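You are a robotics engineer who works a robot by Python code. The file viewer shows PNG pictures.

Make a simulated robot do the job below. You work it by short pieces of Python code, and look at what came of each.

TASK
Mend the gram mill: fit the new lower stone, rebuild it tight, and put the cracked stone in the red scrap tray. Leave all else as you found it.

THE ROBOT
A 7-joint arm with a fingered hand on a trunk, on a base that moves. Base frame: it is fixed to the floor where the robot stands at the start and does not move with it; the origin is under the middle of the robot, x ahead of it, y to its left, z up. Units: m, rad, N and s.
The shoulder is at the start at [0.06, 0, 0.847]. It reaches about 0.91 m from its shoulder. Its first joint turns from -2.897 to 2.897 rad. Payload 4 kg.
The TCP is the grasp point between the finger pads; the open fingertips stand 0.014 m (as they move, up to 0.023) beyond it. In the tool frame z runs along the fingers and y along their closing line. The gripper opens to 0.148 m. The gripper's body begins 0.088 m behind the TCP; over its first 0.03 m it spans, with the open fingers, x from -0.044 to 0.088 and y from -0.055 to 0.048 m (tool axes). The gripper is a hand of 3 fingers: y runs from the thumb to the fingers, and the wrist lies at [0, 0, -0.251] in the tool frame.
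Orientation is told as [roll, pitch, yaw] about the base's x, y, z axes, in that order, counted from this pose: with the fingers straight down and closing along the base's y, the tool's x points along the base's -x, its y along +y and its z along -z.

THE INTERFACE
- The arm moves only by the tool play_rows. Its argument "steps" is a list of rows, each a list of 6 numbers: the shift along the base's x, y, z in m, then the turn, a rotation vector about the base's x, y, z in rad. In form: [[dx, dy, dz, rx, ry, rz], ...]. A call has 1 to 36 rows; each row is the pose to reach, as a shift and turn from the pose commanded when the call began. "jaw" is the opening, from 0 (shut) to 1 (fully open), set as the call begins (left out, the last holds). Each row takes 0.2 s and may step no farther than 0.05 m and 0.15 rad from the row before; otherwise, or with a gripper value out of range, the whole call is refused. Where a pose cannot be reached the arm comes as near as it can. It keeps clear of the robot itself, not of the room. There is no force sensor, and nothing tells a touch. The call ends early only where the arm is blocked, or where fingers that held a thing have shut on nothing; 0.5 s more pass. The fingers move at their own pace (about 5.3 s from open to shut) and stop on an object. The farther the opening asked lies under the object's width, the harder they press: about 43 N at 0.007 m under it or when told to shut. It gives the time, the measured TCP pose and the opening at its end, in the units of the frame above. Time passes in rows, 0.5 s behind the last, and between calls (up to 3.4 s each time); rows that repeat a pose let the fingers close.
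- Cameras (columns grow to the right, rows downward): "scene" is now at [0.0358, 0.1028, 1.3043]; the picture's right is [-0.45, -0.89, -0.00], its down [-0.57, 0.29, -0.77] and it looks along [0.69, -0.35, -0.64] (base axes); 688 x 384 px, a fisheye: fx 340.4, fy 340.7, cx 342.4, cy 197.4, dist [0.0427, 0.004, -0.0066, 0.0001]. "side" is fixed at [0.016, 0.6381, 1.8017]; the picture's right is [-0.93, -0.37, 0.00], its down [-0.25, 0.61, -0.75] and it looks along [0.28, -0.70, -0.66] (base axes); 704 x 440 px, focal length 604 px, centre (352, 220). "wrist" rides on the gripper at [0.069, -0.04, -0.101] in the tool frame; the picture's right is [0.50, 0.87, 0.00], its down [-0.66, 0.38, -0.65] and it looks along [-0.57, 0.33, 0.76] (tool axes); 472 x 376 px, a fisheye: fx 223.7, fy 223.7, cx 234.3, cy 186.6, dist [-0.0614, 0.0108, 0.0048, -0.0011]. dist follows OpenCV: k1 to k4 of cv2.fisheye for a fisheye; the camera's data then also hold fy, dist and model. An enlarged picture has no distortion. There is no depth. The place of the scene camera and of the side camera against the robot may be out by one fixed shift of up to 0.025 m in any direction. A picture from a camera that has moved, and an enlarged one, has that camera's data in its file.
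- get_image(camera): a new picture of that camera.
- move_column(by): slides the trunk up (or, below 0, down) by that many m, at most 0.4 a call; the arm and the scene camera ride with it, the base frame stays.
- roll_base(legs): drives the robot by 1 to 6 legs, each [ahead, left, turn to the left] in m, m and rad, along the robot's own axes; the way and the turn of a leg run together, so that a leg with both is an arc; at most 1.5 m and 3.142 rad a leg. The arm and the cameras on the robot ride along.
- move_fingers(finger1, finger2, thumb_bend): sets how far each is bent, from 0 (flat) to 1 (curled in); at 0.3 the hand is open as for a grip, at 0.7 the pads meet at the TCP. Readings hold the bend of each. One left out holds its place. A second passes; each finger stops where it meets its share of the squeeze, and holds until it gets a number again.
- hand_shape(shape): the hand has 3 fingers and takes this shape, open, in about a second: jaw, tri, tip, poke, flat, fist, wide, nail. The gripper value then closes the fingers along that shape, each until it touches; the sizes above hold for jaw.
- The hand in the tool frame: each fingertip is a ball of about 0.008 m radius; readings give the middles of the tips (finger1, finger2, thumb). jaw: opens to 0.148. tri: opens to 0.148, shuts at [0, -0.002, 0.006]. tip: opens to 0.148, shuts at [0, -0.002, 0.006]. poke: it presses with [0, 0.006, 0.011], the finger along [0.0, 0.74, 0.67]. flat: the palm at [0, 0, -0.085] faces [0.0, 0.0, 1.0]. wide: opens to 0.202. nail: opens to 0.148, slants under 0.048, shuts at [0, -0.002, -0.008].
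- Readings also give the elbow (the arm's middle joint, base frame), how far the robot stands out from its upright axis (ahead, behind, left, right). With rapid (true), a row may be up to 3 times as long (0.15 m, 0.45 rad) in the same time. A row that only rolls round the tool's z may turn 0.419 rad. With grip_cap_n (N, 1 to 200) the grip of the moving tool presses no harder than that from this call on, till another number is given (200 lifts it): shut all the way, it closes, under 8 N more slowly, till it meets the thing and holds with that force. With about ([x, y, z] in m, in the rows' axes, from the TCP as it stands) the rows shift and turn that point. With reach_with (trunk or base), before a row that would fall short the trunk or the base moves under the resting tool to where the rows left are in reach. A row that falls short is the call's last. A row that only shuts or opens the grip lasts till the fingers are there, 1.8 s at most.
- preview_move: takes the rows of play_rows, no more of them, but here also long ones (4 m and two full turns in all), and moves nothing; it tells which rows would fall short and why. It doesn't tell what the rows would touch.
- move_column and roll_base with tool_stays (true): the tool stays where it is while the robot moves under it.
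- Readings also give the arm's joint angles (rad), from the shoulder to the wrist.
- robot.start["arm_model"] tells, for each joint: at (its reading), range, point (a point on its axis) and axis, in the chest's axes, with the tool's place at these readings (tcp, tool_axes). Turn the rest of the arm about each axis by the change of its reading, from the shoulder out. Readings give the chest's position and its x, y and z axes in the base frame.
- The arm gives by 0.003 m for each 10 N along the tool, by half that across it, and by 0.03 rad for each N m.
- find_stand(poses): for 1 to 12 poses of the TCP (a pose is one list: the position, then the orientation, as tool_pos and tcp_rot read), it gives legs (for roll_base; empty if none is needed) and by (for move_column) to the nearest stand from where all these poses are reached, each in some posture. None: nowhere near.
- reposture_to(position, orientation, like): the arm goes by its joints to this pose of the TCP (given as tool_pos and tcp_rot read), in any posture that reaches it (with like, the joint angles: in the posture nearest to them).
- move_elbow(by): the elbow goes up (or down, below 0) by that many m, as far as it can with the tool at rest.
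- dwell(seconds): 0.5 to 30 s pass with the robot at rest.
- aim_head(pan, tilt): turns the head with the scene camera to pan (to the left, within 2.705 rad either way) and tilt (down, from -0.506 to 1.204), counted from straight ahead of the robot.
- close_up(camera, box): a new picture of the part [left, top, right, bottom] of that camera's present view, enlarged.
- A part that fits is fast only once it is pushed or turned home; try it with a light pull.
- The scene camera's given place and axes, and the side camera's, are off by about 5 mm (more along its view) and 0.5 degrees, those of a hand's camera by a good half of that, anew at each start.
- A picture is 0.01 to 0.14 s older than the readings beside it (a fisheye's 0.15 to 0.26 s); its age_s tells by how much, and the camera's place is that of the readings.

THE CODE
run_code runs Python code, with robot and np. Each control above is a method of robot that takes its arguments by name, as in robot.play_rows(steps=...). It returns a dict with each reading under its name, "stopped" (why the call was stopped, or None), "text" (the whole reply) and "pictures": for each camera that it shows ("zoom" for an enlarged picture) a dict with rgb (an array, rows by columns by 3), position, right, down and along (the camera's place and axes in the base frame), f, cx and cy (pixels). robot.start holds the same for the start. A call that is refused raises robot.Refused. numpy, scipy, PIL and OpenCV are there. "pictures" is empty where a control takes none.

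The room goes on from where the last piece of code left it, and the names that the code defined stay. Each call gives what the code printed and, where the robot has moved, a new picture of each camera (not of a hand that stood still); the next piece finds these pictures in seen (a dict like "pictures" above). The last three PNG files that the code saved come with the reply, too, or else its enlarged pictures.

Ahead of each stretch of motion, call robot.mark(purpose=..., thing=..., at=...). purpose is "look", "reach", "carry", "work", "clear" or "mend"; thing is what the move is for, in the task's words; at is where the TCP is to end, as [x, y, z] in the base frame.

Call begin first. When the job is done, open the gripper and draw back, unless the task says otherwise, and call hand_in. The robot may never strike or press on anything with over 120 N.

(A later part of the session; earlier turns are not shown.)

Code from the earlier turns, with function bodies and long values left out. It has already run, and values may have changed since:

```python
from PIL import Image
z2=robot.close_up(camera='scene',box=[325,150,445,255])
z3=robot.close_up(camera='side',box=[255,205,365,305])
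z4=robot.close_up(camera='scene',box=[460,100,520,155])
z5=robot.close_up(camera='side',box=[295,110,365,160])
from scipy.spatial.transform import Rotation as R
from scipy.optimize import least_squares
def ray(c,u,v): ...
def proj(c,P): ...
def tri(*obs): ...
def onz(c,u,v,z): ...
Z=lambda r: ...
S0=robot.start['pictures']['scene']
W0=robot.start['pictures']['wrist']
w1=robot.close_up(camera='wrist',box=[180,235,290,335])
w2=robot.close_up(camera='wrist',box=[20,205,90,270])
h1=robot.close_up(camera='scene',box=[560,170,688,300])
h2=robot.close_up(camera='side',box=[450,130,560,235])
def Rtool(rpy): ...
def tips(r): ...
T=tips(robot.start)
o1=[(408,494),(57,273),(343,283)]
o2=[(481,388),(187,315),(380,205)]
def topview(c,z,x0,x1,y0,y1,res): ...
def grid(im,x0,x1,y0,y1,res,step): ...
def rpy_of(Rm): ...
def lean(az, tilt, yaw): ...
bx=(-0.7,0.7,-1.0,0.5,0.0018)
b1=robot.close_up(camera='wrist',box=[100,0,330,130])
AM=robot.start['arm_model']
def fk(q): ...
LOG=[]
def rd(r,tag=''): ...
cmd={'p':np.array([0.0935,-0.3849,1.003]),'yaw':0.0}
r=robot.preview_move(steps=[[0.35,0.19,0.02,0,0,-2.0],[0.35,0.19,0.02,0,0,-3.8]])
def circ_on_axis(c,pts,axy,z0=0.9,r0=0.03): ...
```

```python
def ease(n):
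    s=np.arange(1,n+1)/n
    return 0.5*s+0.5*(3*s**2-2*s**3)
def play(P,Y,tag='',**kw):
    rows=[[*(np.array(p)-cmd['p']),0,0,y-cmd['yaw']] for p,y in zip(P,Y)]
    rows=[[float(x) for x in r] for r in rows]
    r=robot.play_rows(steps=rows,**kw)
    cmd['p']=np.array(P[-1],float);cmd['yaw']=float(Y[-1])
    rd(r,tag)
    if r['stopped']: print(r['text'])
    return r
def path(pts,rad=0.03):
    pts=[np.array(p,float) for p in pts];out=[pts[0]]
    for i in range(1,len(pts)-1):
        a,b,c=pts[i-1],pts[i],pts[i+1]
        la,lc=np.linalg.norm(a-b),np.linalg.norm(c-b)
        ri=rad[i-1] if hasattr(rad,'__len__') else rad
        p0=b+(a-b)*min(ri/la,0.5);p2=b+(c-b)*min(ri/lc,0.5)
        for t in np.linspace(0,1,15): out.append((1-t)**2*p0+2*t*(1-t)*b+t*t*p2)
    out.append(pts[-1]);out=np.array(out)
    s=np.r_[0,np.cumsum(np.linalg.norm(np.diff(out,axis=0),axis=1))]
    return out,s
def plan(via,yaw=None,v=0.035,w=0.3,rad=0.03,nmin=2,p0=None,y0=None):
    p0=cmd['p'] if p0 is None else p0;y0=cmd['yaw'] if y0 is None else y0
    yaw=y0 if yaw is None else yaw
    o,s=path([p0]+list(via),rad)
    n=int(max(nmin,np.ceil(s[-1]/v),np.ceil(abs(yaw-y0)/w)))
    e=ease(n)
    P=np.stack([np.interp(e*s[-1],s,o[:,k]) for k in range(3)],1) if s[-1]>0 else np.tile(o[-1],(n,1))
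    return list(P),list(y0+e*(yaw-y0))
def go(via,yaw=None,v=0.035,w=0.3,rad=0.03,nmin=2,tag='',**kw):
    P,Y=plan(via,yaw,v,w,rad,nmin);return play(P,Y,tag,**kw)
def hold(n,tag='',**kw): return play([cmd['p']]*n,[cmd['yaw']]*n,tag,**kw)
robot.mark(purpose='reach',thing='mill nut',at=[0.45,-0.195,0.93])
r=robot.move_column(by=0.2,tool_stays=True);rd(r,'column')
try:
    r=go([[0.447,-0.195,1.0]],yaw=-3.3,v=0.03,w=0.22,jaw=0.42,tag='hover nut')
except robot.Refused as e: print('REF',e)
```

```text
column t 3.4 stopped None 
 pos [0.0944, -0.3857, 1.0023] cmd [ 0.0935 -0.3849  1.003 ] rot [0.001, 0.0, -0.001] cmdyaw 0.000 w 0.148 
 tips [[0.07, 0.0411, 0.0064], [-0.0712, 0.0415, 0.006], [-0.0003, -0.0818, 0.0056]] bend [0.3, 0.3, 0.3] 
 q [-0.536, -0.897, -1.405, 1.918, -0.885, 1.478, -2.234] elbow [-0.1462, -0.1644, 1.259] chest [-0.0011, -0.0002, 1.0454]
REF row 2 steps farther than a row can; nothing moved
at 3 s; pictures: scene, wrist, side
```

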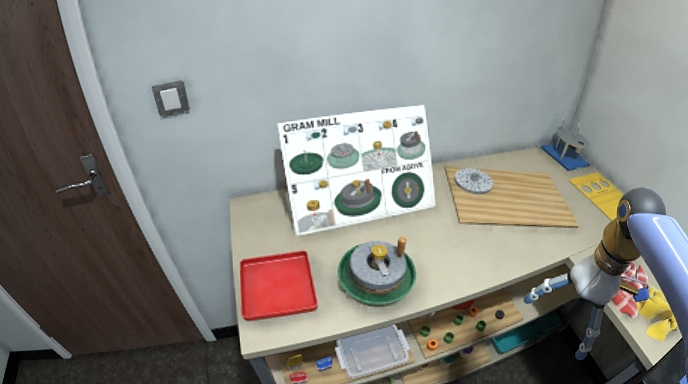

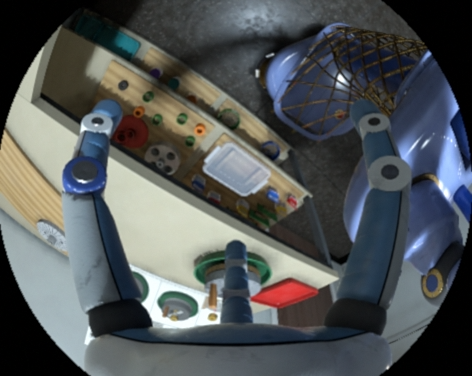

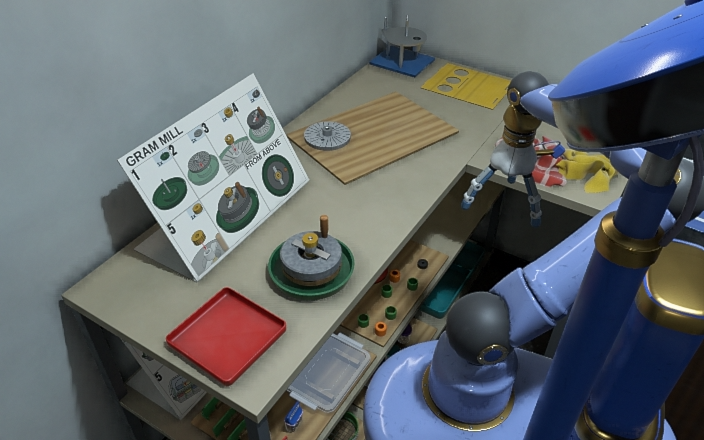

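```python
S1=seen['scene'];D1=seen['side'];W1=seen['wrist']
z6=robot.close_up(camera='scene',box=[328,220,428,312]);z7=robot.close_up(camera='scene',box=[445,152,505,210])
def ease(n):
    if n<=2: return np.arange(1,n+1)/n
    w=np.ones(n);w[0]=w[-1]=0.45
    if n>=6: w[1]=w[-2]=0.8
    return np.cumsum(w)/w.sum()
def plan(via,yaw=None,v=0.04,w=0.147,rad=0.03,nmin=2,p0=None,y0=None):
    p0=cmd['p'] if p0 is None else np.array(p0,float);y0=cmd['yaw'] if y0 is None else y0
    yaw=y0 if yaw is None else yaw
    o,s=path([p0]+list(via),rad)
    n=nmin
    while True:
        e=ease(n);m=np.diff(np.r_[0,e]).max()
        if m*s[-1]<=v and m*abs(yaw-y0)<=w: break
        n+=1
    P=np.stack([np.interp(e*s[-1],s,o[:,k]) for k in range(3)],1) if s[-1]>0 else np.tile(o[-1],(n,1))
    return list(P),list(y0+e*(yaw-y0))
def go(via,yaw=None,v=0.04,w=0.147,rad=0.03,nmin=2,tag='',**kw):
    P,Y=plan(via,yaw,v,w,rad,nmin);return play(P,Y,tag,**kw)
robot.mark(purpose='reach',thing='mill nut',at=[0.45,-0.195,0.93])
r=go([[0.447,-0.195,1.0]],yaw=-3.3,jaw=0.42,tag='hover nut')
```

```text
hover nut t 8.7 stopped None 
 pos [0.4462, -0.1956, 0.9994] cmd [ 0.447 -0.195  1.   ] rot [-0.001, 0.0, 2.983] cmdyaw -3.300 w 0.0616 
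 tips [[0.0336, 0.0202, 0.0058], [-0.034, 0.0202, 0.0062], [-0.0004, -0.0389, 0.0066]] bend [0.53, 0.53, 0.53] 
 q [-1.92, -0.417, -2.178, 1.756, -0.37, 1.162, 1.58] elbow [0.14, -0.1372, 1.3475] chest [-0.0, 0.0002, 1.0475]
at 9 s; pictures: scene, wrist, side, 039_zoom.png, 040_zoom.png
```

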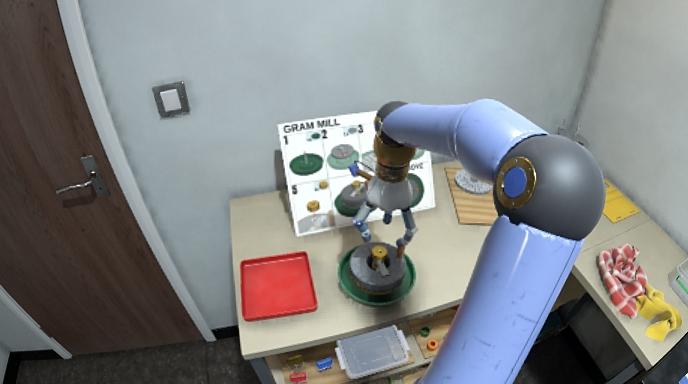

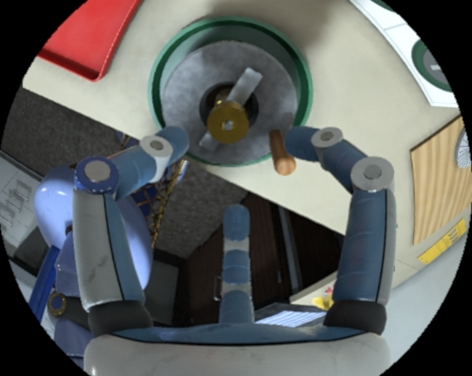

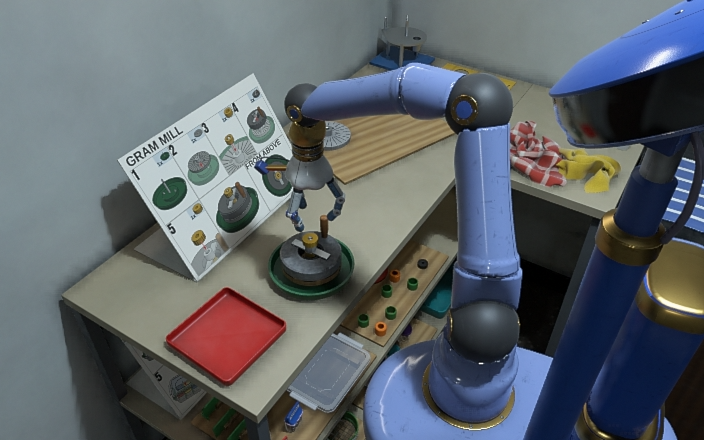

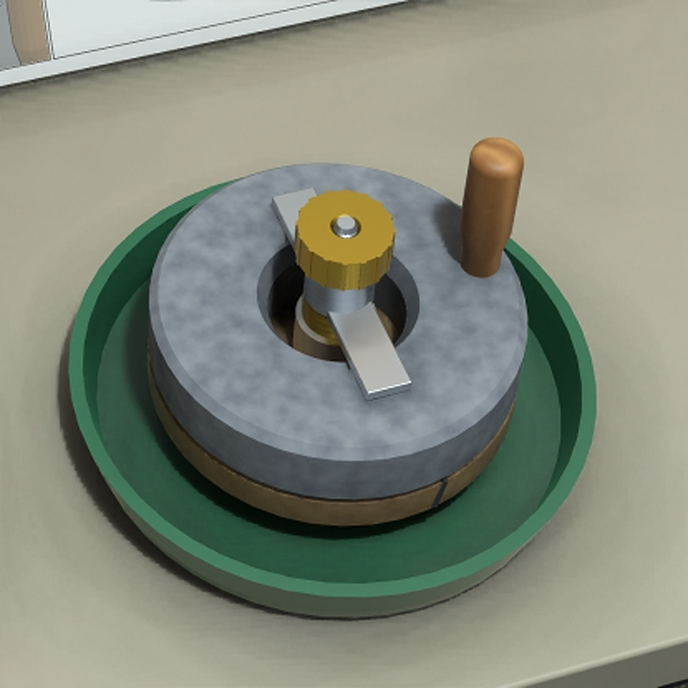

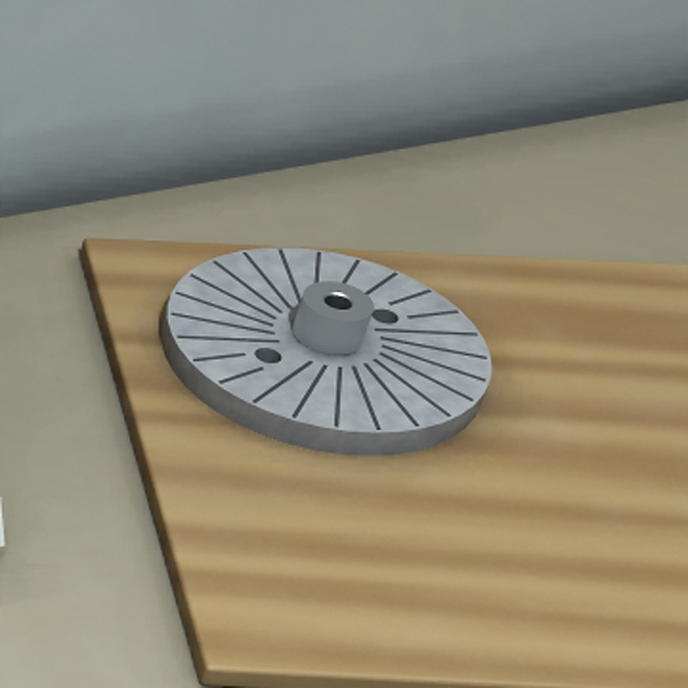

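```python
S2=seen['scene'];D2=seen['side'];W2=seen['wrist'];r2=r
w3=robot.close_up(camera='wrist',box=[180,55,310,185])
z8=robot.close_up(camera='scene',box=[338,190,428,280])
z9=robot.close_up(camera='side',box=[255,180,373,262])
```

```text
at 9 s; pictures: 043_zoom.png, 044_zoom.png, 045_zoom.png
```

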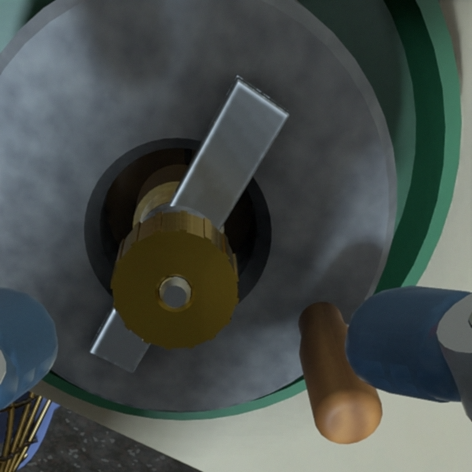

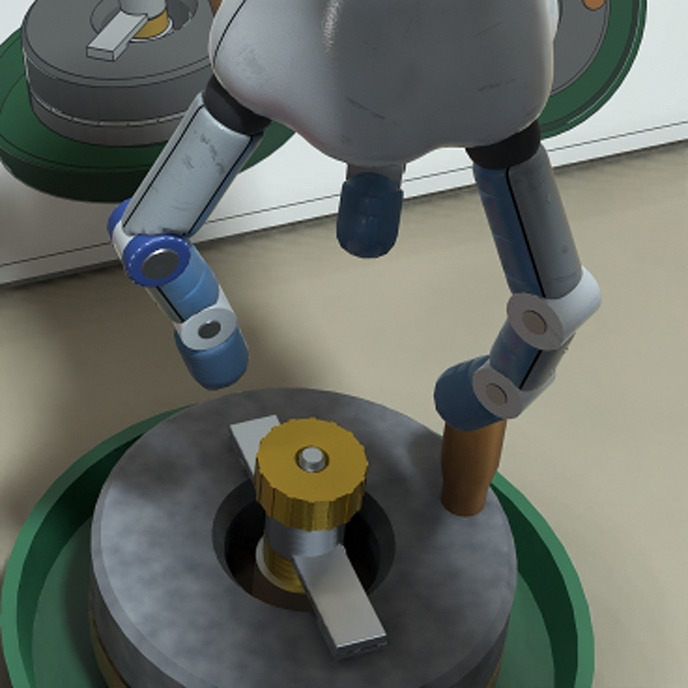

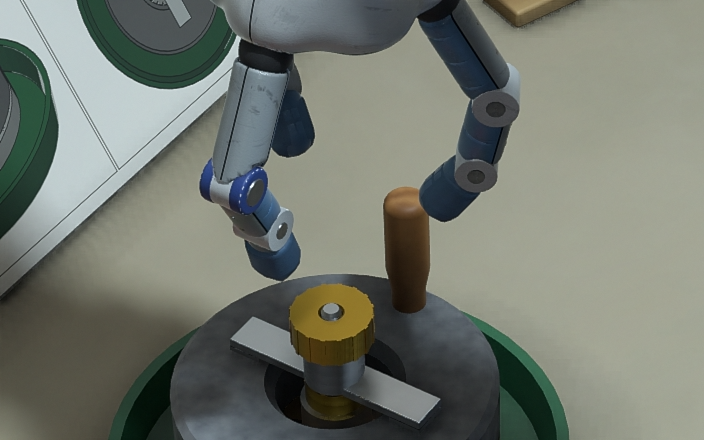

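```python
OBS=[] # (kind, cam, name or xyz, u, v, sigma_mm)
def ob(kind,c,name,u,v,s=0.5): OBS.append((kind,{k:x for k,x in c.items() if k!='rgb'},name,u,v,s))
CAL={'scene':np.zeros(6),'side':np.zeros(6),'wrist':np.zeros(6),'shift':np.zeros(3)}
def cal(kind,c,C=None):
    C=CAL if C is None else C
    A=np.stack([c['right'],c['down'],c['along']],1)
    U,_,Vt=np.linalg.svd(A);A=U@Vt
    d=dict(c);x=C[kind]
    d['position']=np.array(c['position'])+A@x[:3]+(C['shift'] if kind!='wrist' else 0)
    B=A@R.from_rotvec(x[3:]).as_matrix()
    d['right'],d['down'],d['along']=B.T
    return d
PTS={}
def ba(verbose=True):
    names=sorted({o[2] for o in OBS if isinstance(o[2],str)})
    x0=list(CAL['scene'])+list(CAL['side'])+list(CAL['wrist'])+list(CAL['shift'])
    for n in names: x0+=list(tri(*[(cal(o[0],o[1]),o[3],o[4]) for o in OBS if isinstance(o[2],str) and o[2]==n])[0])
    pre=[]
    for k,c,n,u,v,s in OBS:
        A=np.stack([c['right'],c['down'],c['along']],1);U,_,Vt=np.linalg.svd(A);A=U@Vt
        o,d=ray(c,u,v);pre.append((o,A,A.T@d))
    def un(x): return {'scene':x[0:6],'side':x[6:12],'wrist':x[12:18],'shift':x[18:21]}
    def f(x):
        C=un(x);res=[];RR={k:R.from_rotvec(C[k][3:]).as_matrix() for k in ('scene','side','wrist')}
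        for (k,c,n,u,v,s),(o,A,dc) in zip(OBS,pre):
            P=x[21+3*names.index(n):][:3] if isinstance(n,str) else n
            oo=o+A@C[k][:3]+(C['shift'] if k!='wrist' else 0);d=A@RR[k]@dc
            res+=list(np.cross(P-oo,d)*1000/s)
        for k,sp,sr in (('scene',0.004,0.006),('side',0.004,0.006),('wrist',0.0022,0.0035)):
            res+=list(C[k][:3]/(sp*np.array([1,1,1.6])))+list(C[k][3:]/sr)
        res+=list(C['shift']/0.012)
        return np.array(res)
    s=least_squares(f,np.array(x0),x_scale=0.005,loss='soft_l1',f_scale=2)
    CAL.update(un(s.x));cov=np.linalg.inv(s.jac.T@s.jac);sd=np.sqrt(np.diag(cov))
    for i,n in enumerate(names):
        PTS[n]=s.x[21+3*i:24+3*i]
        if verbose: print(n,PTS[n],sd[21+3*i:24+3*i])
    print(CAL);e=np.linalg.norm(s.fun[:3*len(OBS)].reshape(-1,3),axis=1)
    print('rms',np.sqrt((e**2).mean()),[(OBS[i][0],OBS[i][2],round(e[i],1)) for i in np.argsort(-e)[:4]])
for n,L in {'sp':[('scene',z2,351,204),('side',z3,352.5,143),('scene',z6,346,222),('scene',z8,311.5,455),('side',z9,331.5,309),('wrist',w3,174,295)],
 'bar1':[('scene',z2,420,360),('side',z3,442,218),('scene',z6,411,382),('scene',z8,386,636),('side',z9,440,400),('wrist',w3,134,373)],
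 'bar2':[('scene',z2,377,369),('side',z3,425,238),('scene',z6,367,393),('scene',z8,334,650),('side',z9,420,423),('wrist',w3,90,352)],
 'bar3':[('scene',z2,274,210),('side',z3,270,169),('scene',z6,273,197),('scene',z8,229,425),('side',z9,230,338),('wrist',w3,239,81)],
 'bar4':[('side',z3,289,150),('scene',z6,313,188),('scene',z8,276,415),('side',z9,253,317),('wrist',w3,289,115)],
 'hub':[('scene',z4,329,303),('side',z5,328,161),('scene',z7,338,300),('wrist',w2,274,221)],
 'hole1':[('scene',z4,250,367),('side',z5,287,262),('scene',z7,268,355),('wrist',w2,335,212)],
 'hole2':[('scene',z4,379,332),('side',z5,372,160),('scene',z7,385,316),('wrist',w2,247,192)]}.items():
    for k,z,u,v in L: ob(k,Z(z),n,u,v,0.7 if n[0]!='h' else 1.2)
for i in range(3):
    ob('scene',Z(h1),T[i],*o1[i],2);ob('side',Z(h2),T[i],*o2[i],2)
T2=tips(r2)
for P,a,b,c in zip(T2,[(368,227),(464,400),(218,361)],[(293,136),(441,199),(276,257)],[(299,141),(236.5,216),(174,141)]):
    ob('scene',Z(z8),P,*a,1.5);ob('side',Z(z9),P,*b,1.5);ob('wrist',W2,P,*c,1.2)
for P,c in zip(T,[(366,114),(236,251),(108,113)]): ob('wrist',W0,P,*c,1.5)
for k,z,u,v in [('scene',z2,507,147),('side',z3,414,61),('scene',z6,496,162),('wrist',w3,348,412),('wrist',w1,149,292)]: ob(k,Z(z),'knob',u,v,1.5)
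ba()
Rt=Rtool(r2['tcp_rot'])
for nm,a,b in [('th mid',(160,263),(257,190)),('th dist',(209,329),(282,231)),('f2 mid',(534,321),(496,110)),('f2 dist',(496,393),(476,177))]:
    p,e=tri((cal('scene',Z(z8)),*a),(cal('side',Z(z9)),*b));q=Rt.T@(p-r2['tool_pos']);print(nm,q,np.hypot(*q[:2]),e)
```

```text
bar1 [ 0.4018 -0.189   0.9085] [0.0006 0.0007 0.001 ]
bar2 [ 0.404  -0.1734  0.9089] [0.0006 0.0006 0.0009]
bar3 [ 0.4923 -0.1887  0.9085] [0.0007 0.0007 0.0012]
bar4 [ 0.4896 -0.2039  0.9085] [0.0007 0.0008 0.0013]
hole1 [ 0.6196 -0.6359  0.8621] [0.0026 0.0025 0.0021]
hole2 [ 0.6187 -0.6999  0.862 ] [0.0029 0.0029 0.0023]
hub [ 0.6194 -0.6678  0.8803] [0.0027 0.0027 0.0021]
knob [ 0.4379 -0.2411  0.953 ] [0.001  0.001  0.0012]
sp [ 0.4469 -0.1886  0.941 ] [0.0006 0.0007 0.001 ]
{'scene': array([-0.002 ,  0.0002, -0.0054, -0.0035, -0.002 , -0.0024]), 'side': array([-0.0004, -0.0009,  0.0102, -0.001 ,  0.0036, -0.0007]), 'wrist': array([-0.0003, -0.0008,  0.0037,  0.0015, -0.0046,  0.0009]), 'shift': array([ 0.0082, -0.001 , -0.0028])}
rms 0.5129479758522068 [('scene', 'bar2', np.float64(1.1)), ('wrist', array([ 0.4762, -0.2208,  0.9936]), np.float64(1.0)), ('scene', 'bar2', np.float64(1.0)), ('side', 'bar3', np.float64(0.9))]
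th mid [-0.0117 -0.0623 -0.0478] 0.06337887950091682 [0.00015670248689664344, 0.00015670248689657928]
th dist [-0.0091 -0.0462 -0.0155] 0.047054660154785606 [8.292106904093566e-05, 8.292106904072133e-05]
f2 mid [-0.0579  0.0223 -0.045 ] 0.06200730383630846 [0.000366014714531563, 0.0003660147145314752]
f2 dist [-0.0505  0.0196 -0.0116] 0.054177571370659344 [0.00028005161624354753, 0.00028005161624371526]
at 9 s; pictures: none, as the robot has not moved
```

```python
for W,rr in ((W0,robot.start),(W1,LOG[0][1]),(W2,r2)):
    print(W['position'],Rtool(rr['tcp_rot']).T@(W['position']-np.array(rr['tool_pos'])))
r=go([[0.4472,-0.1884,0.975],[0.4472,-0.1884,0.9395]],yaw=-3.9,v=0.015,jaw=0.32,tag='around nut')
def look(p=None,half=0.06,cams=('wrist','scene','side')):
    p=cmd['p'] if p is None else np.array(p);out={}
    for k in cams:
        c=robot.get_image(camera=k)['pictures'][k];cc=cal(k,c)
        u,v=proj(cc,p)[0];d=np.linalg.norm(p-cc['position']);h=c['f']*np.arctan(half/d)
        H,Wd=c['rgb'].shape[:2];hv=h*(0.625 if k=='side' else 1)
        out[k]=Z(robot.close_up(camera=k,box=[int(max(0,u-h)),int(max(0,v-hv)),int(min(Wd,u+h)),int(min(H,v+hv))]))
    return out
L1=look(half=0.075)
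```

```text
[ 0.0261 -0.425   1.1031] [ 0.0671 -0.0399 -0.1003]
[ 0.0244 -0.4248  1.1014] [ 0.07   -0.0391 -0.0991]
[ 0.5201 -0.1668  1.1016] [ 0.0684 -0.0402 -0.1022]
around nut t 10.4 stopped None 
 pos [0.4476, -0.1876, 0.9384] cmd [ 0.4472 -0.1884  0.9395] rot [-0.001, 0.002, 2.381] cmdyaw -3.900 w 0.0469 
 tips [[0.0262, 0.0162, 0.0058], [-0.0271, 0.0161, 0.0059], [-0.0001, -0.0306, 0.0059]] bend [0.57, 0.58, 0.57] 
 q [-1.941, -0.515, -2.18, 1.857, -0.49, 1.028, 2.295] elbow [0.1525, -0.1597, 1.3298] chest [-0.0009, -0.001, 1.047]
at 10 s; pictures: scene, wrist, side, 048_zoom.png, 050_zoom.png, 052_zoom.png
```

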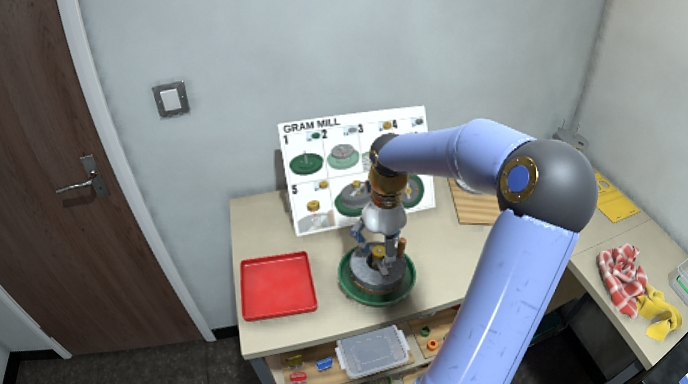

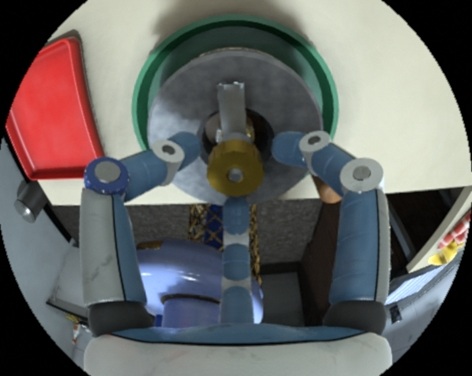

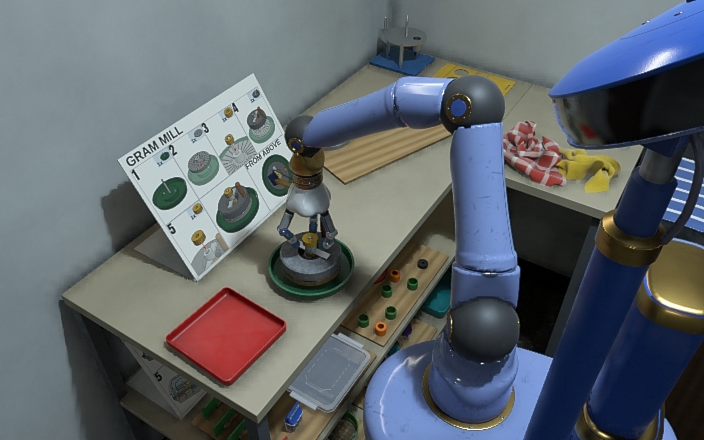

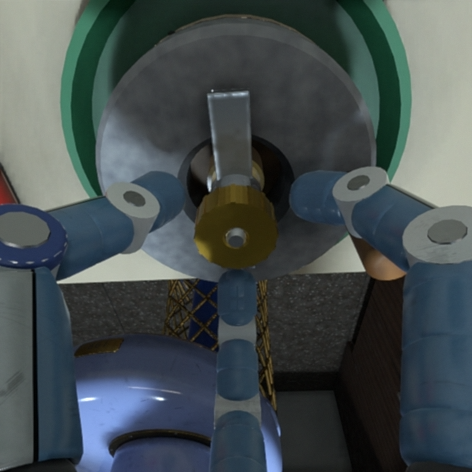

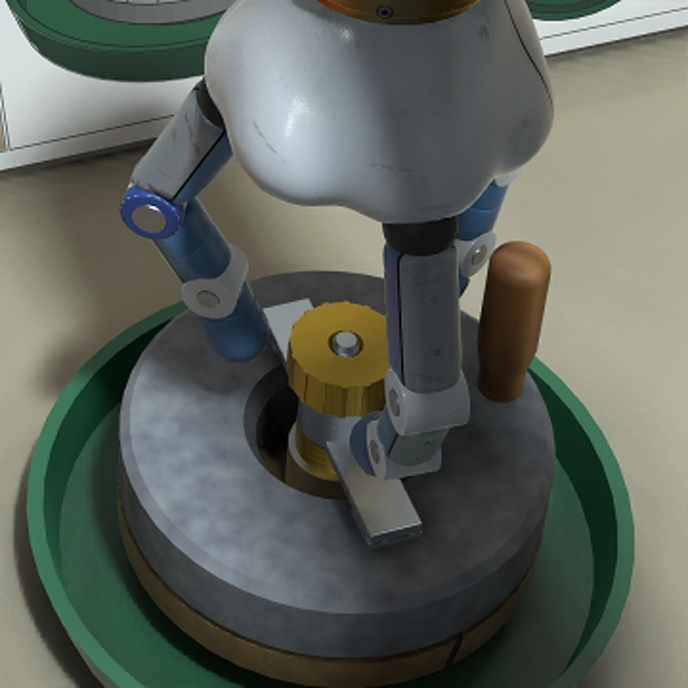

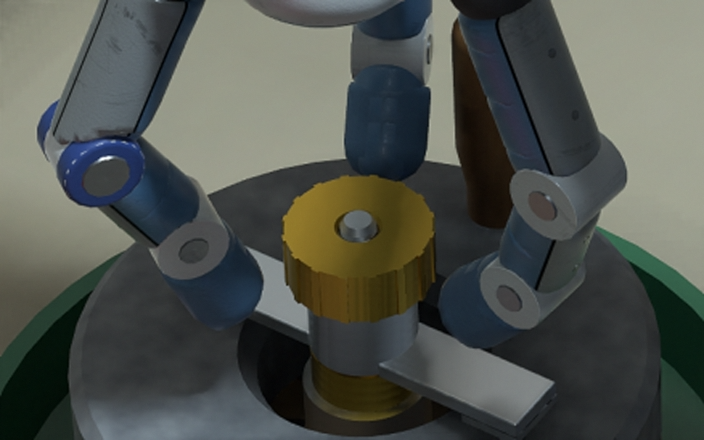

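```python
print('sp',tri((cal('scene',L1['scene']),346,340),(cal('side',L1['side']),357.5,220)))
print('th dist',tri((cal('scene',L1['scene']),207,299),(cal('side',L1['side']),194,250)))
print('th tip',tri((cal('scene',L1['scene']),237,333),(cal('side',L1['side']),225,292)))
print('sp wrist',tri((cal('wrist',L1['wrist']),235,240),(cal('side',L1['side']),357.5,220)))
print(tips(r))
for c in (S0,S1,S2,L1['scene'],seen['scene']): print(c['position'],c['right'],c['along'])
for c,y in ((W0,0),(W1,0),(W2,-3.3),(L1['wrist'],-3.9),(seen['wrist'],-3.9)):
    Rt=Rtool([0,0,y]);print(c['position'],Rt.T@c['right'],Rt.T@c['down'],Rt.T@c['along'])
```

```text
sp (array([ 0.4473, -0.1893,  0.9403]), [0.00010941439545879907, 0.00010941439545863576])
th dist (array([ 0.4682, -0.1545,  0.9544]), [0.00019249065633906813, 0.00019249065633925646])
th tip (array([ 0.4679, -0.1652,  0.9337]), [0.0005071684238815604, 0.0005071684238814864])
sp wrist (array([ 0.4484, -0.1894,  0.9393]), [0.0009699904613904336, 0.0009699904613903858])
[[ 0.4554 -0.2174  0.9326]
 [ 0.4169 -0.1806  0.9324]
 [ 0.4686 -0.1654  0.9325]]
[0.0358 0.1028 1.3043] [-0.4482 -0.8939 -0.0001] [ 0.6895 -0.3456 -0.6365]
[0.0358 0.1028 1.5013] [-0.4482 -0.8939 -0.0001] [ 0.6895 -0.3456 -0.6365]
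[0.036  0.1029 1.5045] [-0.4482 -0.8939  0.    ] [ 0.6894 -0.3457 -0.6365]
[0.0359 0.1028 1.5037] [-0.4482 -0.8939  0.    ] [ 0.6895 -0.3456 -0.6365]
[0.0359 0.1028 1.5037] [-0.4482 -0.8939  0.    ] [ 0.6895 -0.3456 -0.6365]
[ 0.0261 -0.425   1.1031] [0.5003 0.8658 0.0002] [-0.6555  0.3789 -0.6533] [-0.5657  0.3267  0.7571]
[ 0.0244 -0.4248  1.1014] [0.4997 0.8662 0.0004] [-0.6552  0.3783 -0.654 ] [-0.5666  0.3265  0.7565]
[ 0.5201 -0.1668  1.1016] [ 0.5004  0.8658 -0.0008] [-0.6557  0.3784 -0.6533] [-0.5652  0.3274  0.7571]
[ 0.5253 -0.2077  1.04  ] [0.4976 0.8674 0.0006] [-0.6568  0.3772 -0.6529] [-0.5664  0.3245  0.7574]
[ 0.5253 -0.2077  1.04  ] [0.4976 0.8674 0.0006] [-0.6568  0.3772 -0.6529] [-0.5664  0.3245  0.7574]
at 10 s; pictures: none, as the robot has not moved
```

```python
def gc(r):
    t=np.array(r['fingertips'])[:,:2]
    A=2*(t[1:]-t[0]);b=(t[1:]**2).sum(1)-(t[0]**2).sum();c=np.linalg.solve(A,b)
    w=Rtool([0,0,cmd['yaw']])@np.r_[c,0]
    return w[:2],np.linalg.norm(t[0]-c)
r=hold(2,jaw=0.16,tag='grip nut');print(gc(r))
robot.mark(purpose='work',thing='mill nut',at=list(cmd['p']))
r=go([cmd['p']],yaw=-2.68,w=0.2,tag='unscrew1');print(gc(r))
L2=look(half=0.075)
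```

```text
grip nut t 11.8 stopped None 
 pos [0.4473, -0.1859, 0.9372] cmd [ 0.4472 -0.1884  0.9395] rot [-0.001, 0.0, 2.388] cmdyaw -3.900 w 0.033 
 tips [[0.0167, 0.0111, 0.0039], [-0.0161, 0.0096, 0.0032], [-0.0003, -0.0196, 0.0038]] bend [0.64, 0.65, 0.61] 
 q [-1.943, -0.515, -2.18, 1.862, -0.492, 1.023, 2.293] elbow [0.1548, -0.1618, 1.3291] chest [-0.0007, -0.0008, 1.047]
(array([ 0.0007, -0.0004]), np.float64(0.019488854685896277))
unscrew1 t 13.9 stopped None 
 pos [0.4437, -0.191, 0.9378] cmd [ 0.4472 -0.1884  0.9395] rot [0.0, 0.0, -2.674] cmdyaw -2.680 w 0.0321 
 tips [[0.0217, 0.0079, 0.0043], [-0.0101, 0.0112, 0.0019], [-0.0003, -0.0196, 0.0038]] bend [0.63, 0.68, 0.61] 
 q [-1.777, -0.689, -1.897, 1.862, -0.723, 1.14, 1.248] elbow [0.1407, -0.2115, 1.2971] chest [-0.0015, 0.0006, 1.0458]
(array([0.0037, 0.003 ]), np.float64(0.019212040495480955))
at 14 s; pictures: scene, wrist, side, 057_zoom.png, 059_zoom.png, 061_zoom.png
```

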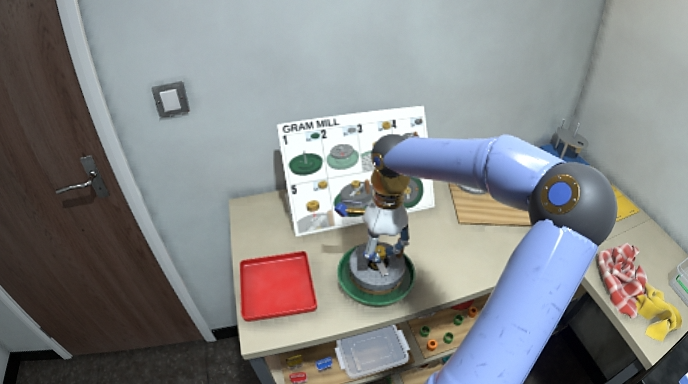

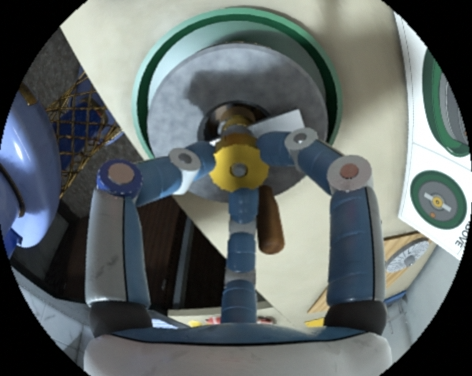

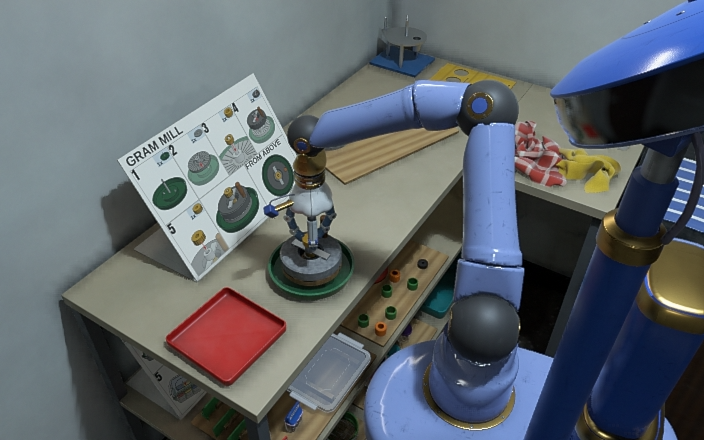

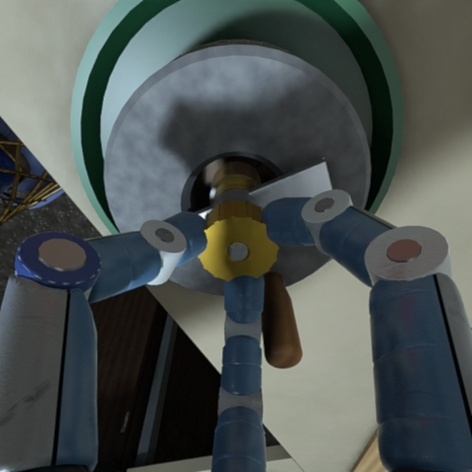

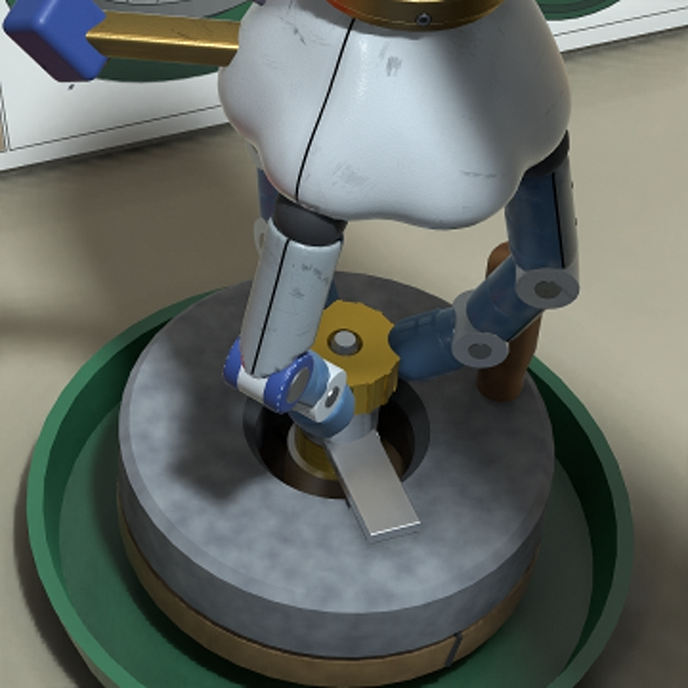

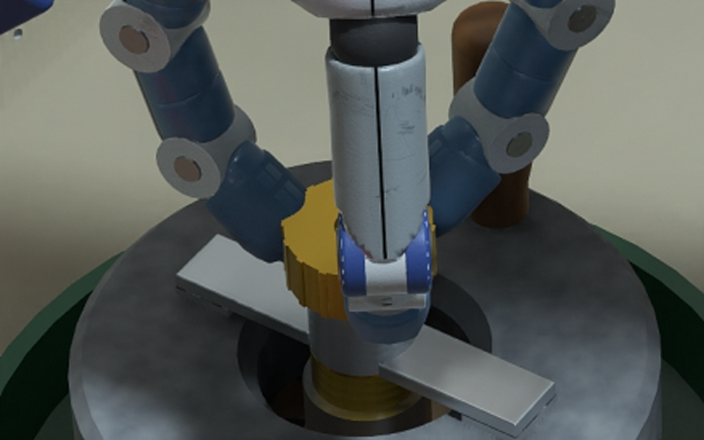

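```python
def crop(c,box,s=4,gain=1.0):
    im=Image.fromarray(np.clip(c['rgb'].astype(float)*gain,0,255).astype(np.uint8)).crop(box);return np.array(im.resize((int(im.width*s),int(im.height*s)),Image.BICUBIC))
def save(n,*ims): Image.fromarray(np.concatenate(ims,1)).save(n)
save('a.png',crop(L1['scene'],(270,285,420,470)),crop(L2['scene'],(270,285,420,470)))
save('b.png',crop(L1['side'],(270,165,450,400),3,1.5),crop(L2['side'],(270,165,450,400),3,1.5))
w4=Z(robot.close_up(camera='wrist',box=[195,120,285,210]));save('c.png',crop(w4,(0,0,472,472),2,1.5))
print(L1['scene']['position'],L2['scene']['position'],L1['scene']['cx'],L2['scene']['cx'],L1['scene']['cy'],L2['scene']['cy'])
```

```text
[0.0359 0.1028 1.5037] [0.0348 0.1019 1.5037] 59.5 63.5 -66.6 -66.6
at 14 s; pictures: a.png, b.png, c.png
```

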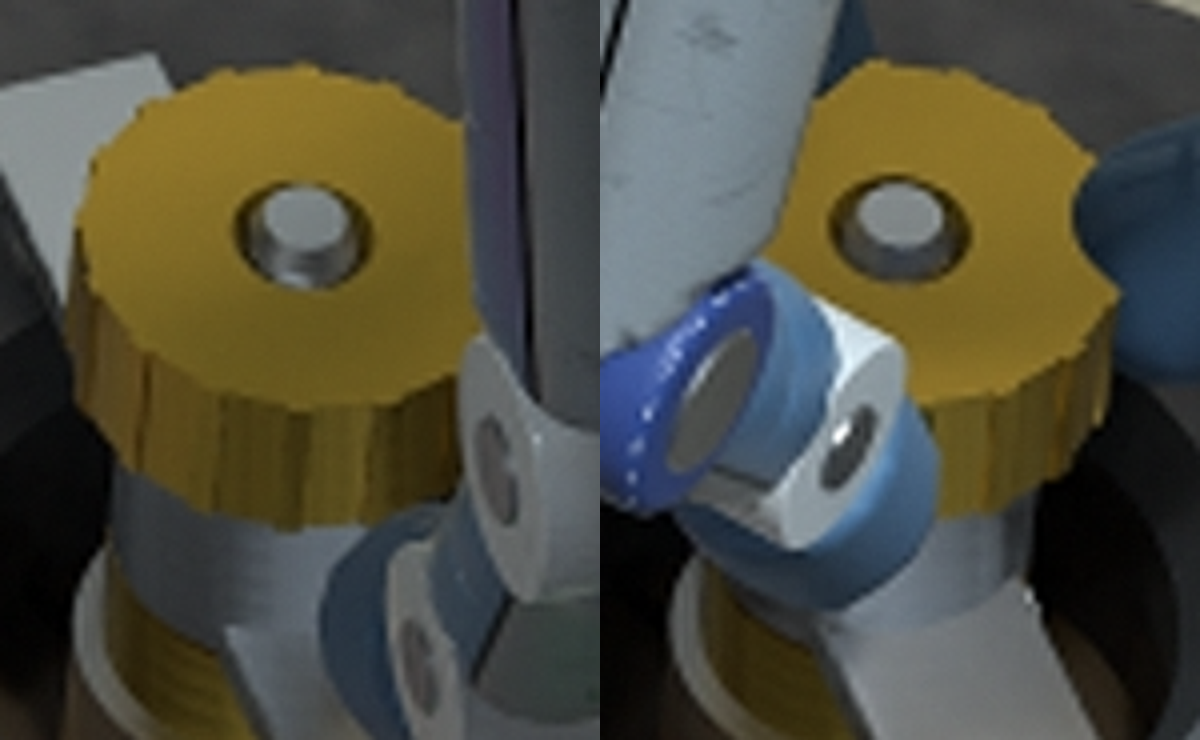

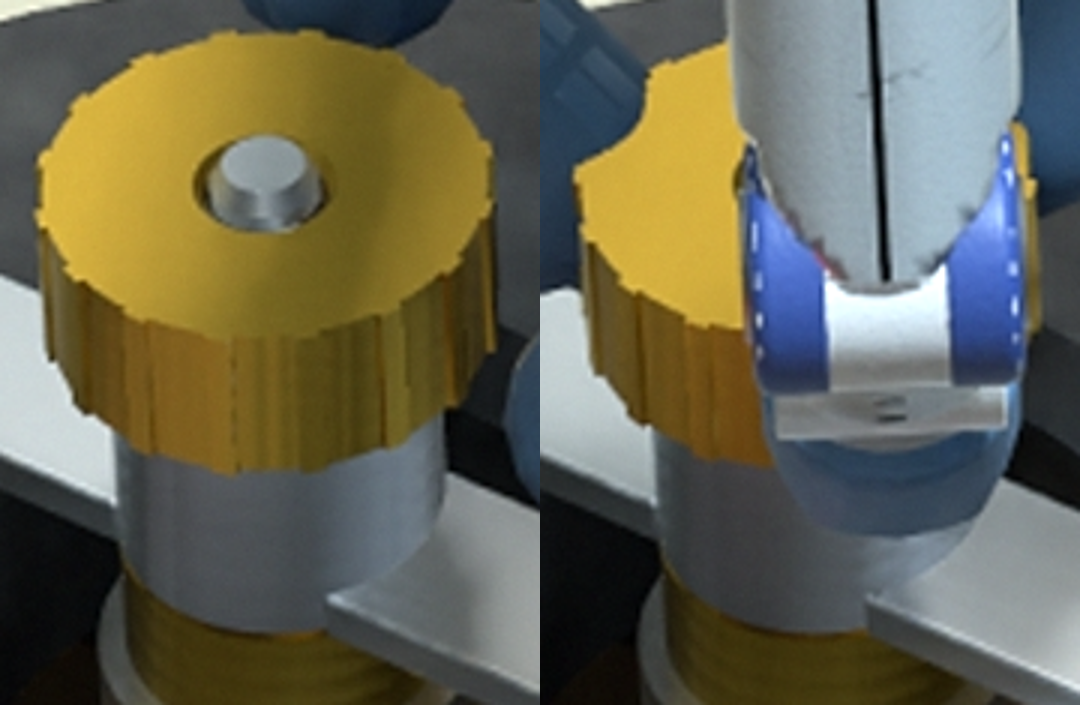

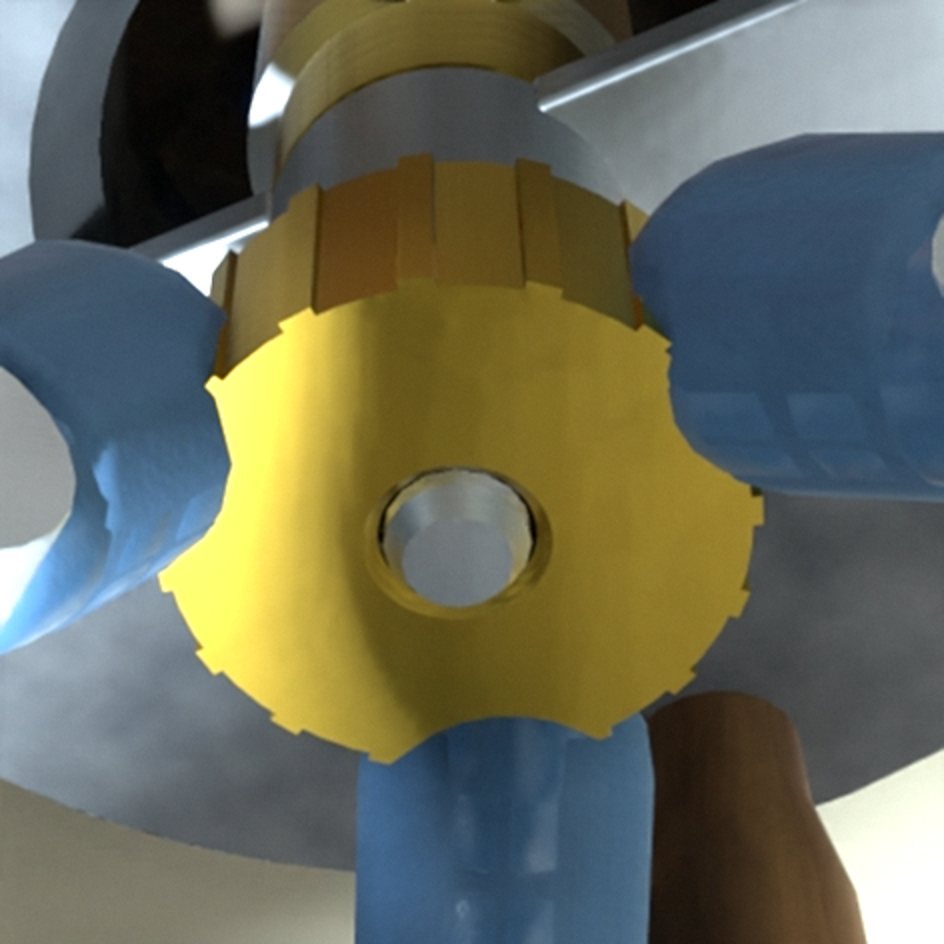

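```python
r=go([cmd['p']],yaw=-1.45,w=0.16,tag='unscrew2',grip_cap_n=14);print(gc(r))
L3=look(half=0.075)
```

```text
unscrew2 t 16.2 stopped None 
 pos [0.449, -0.1901, 0.9406] cmd [ 0.4472 -0.1884  0.9395] rot [0.006, -0.005, -1.45] cmdyaw -1.450 w 0.0323 
 tips [[0.0197, 0.0105, 0.0051], [-0.0148, 0.0098, 0.0044], [-0.0002, -0.0208, 0.0038]] bend [0.63, 0.65, 0.62] 
 q [-1.721, -0.888, -1.691, 1.855, -0.934, 1.297, 0.183] elbow [0.1322, -0.2583, 1.2565] chest [0.0009, -0.0003, 1.0461]
(array([-0.001 ,  0.0026]), np.float64(0.020355135574163217))
at 16 s; pictures: scene, wrist, side, 066_zoom.png, 068_zoom.png, 070_zoom.png
```

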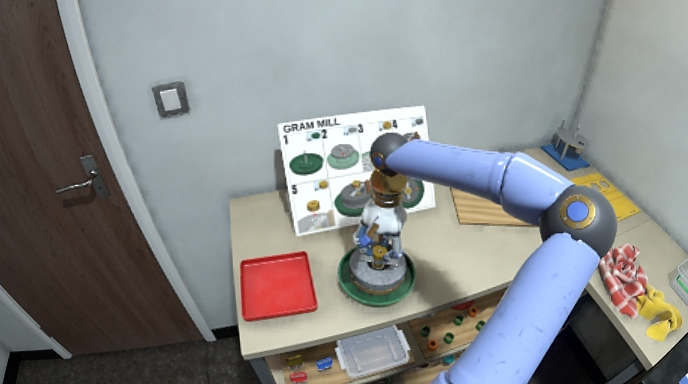

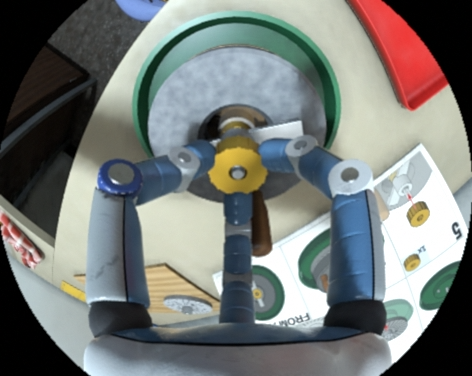

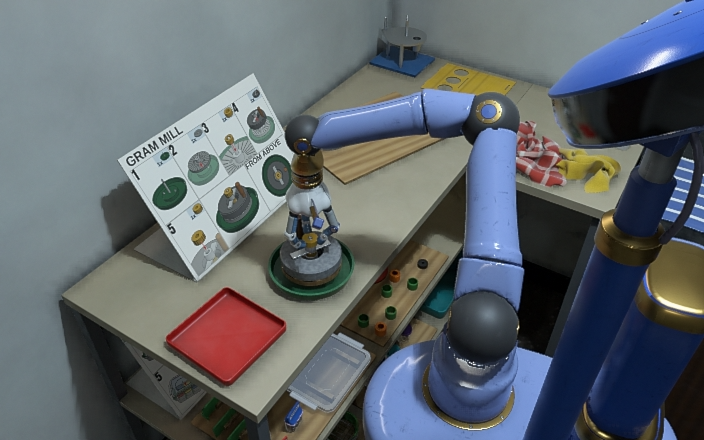

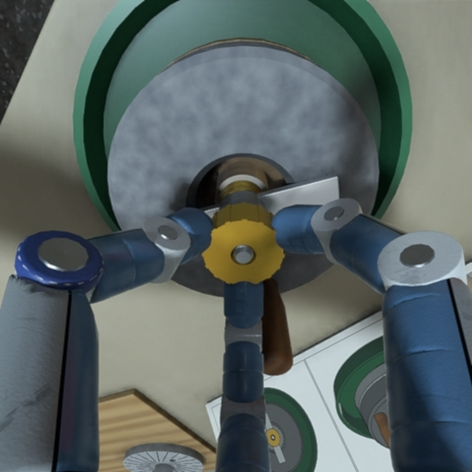

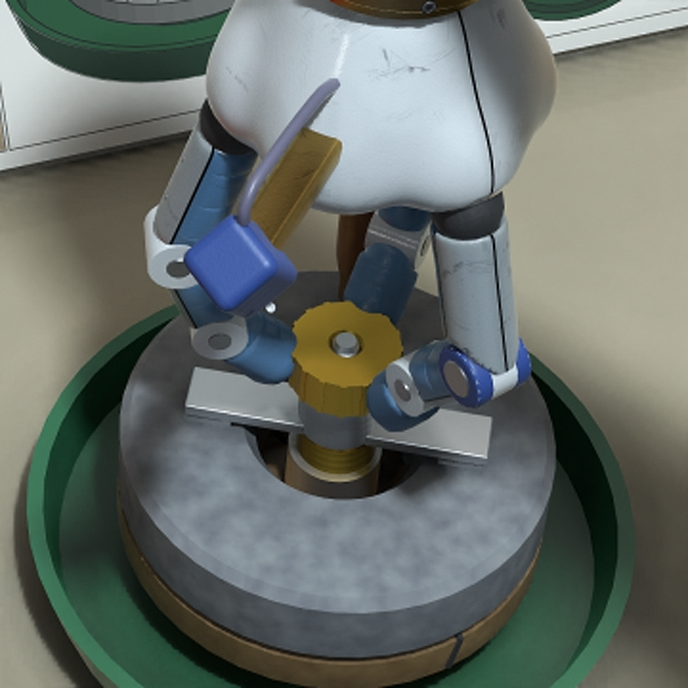

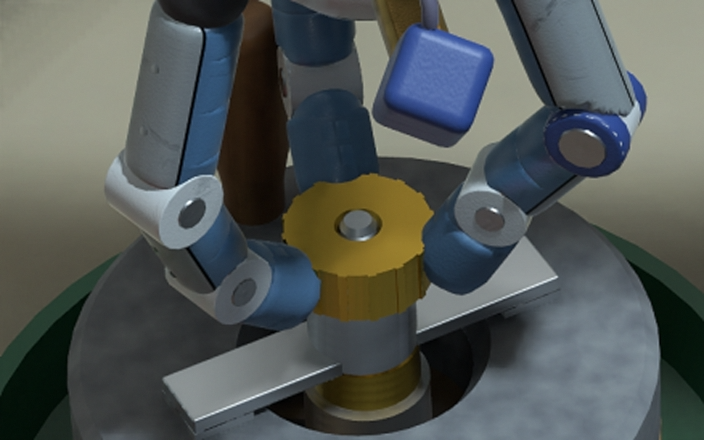

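```python
w5=Z(robot.close_up(camera='wrist',box=[195,120,285,210]))
save('c.png',crop(w4,(0,0,472,472),1.4,1.3),crop(w5,(0,0,472,472),1.4,1.3))
save('b.png',crop(L1['side'],(270,165,450,400),3,1.5),crop(L3['side'],(270,165,450,400),3,1.5))
save('a.png',crop(L1['scene'],(270,285,420,470)),crop(L3['scene'],(270,285,420,470)))
```

```text
at 16 s; pictures: c.png, b.png, a.png
```

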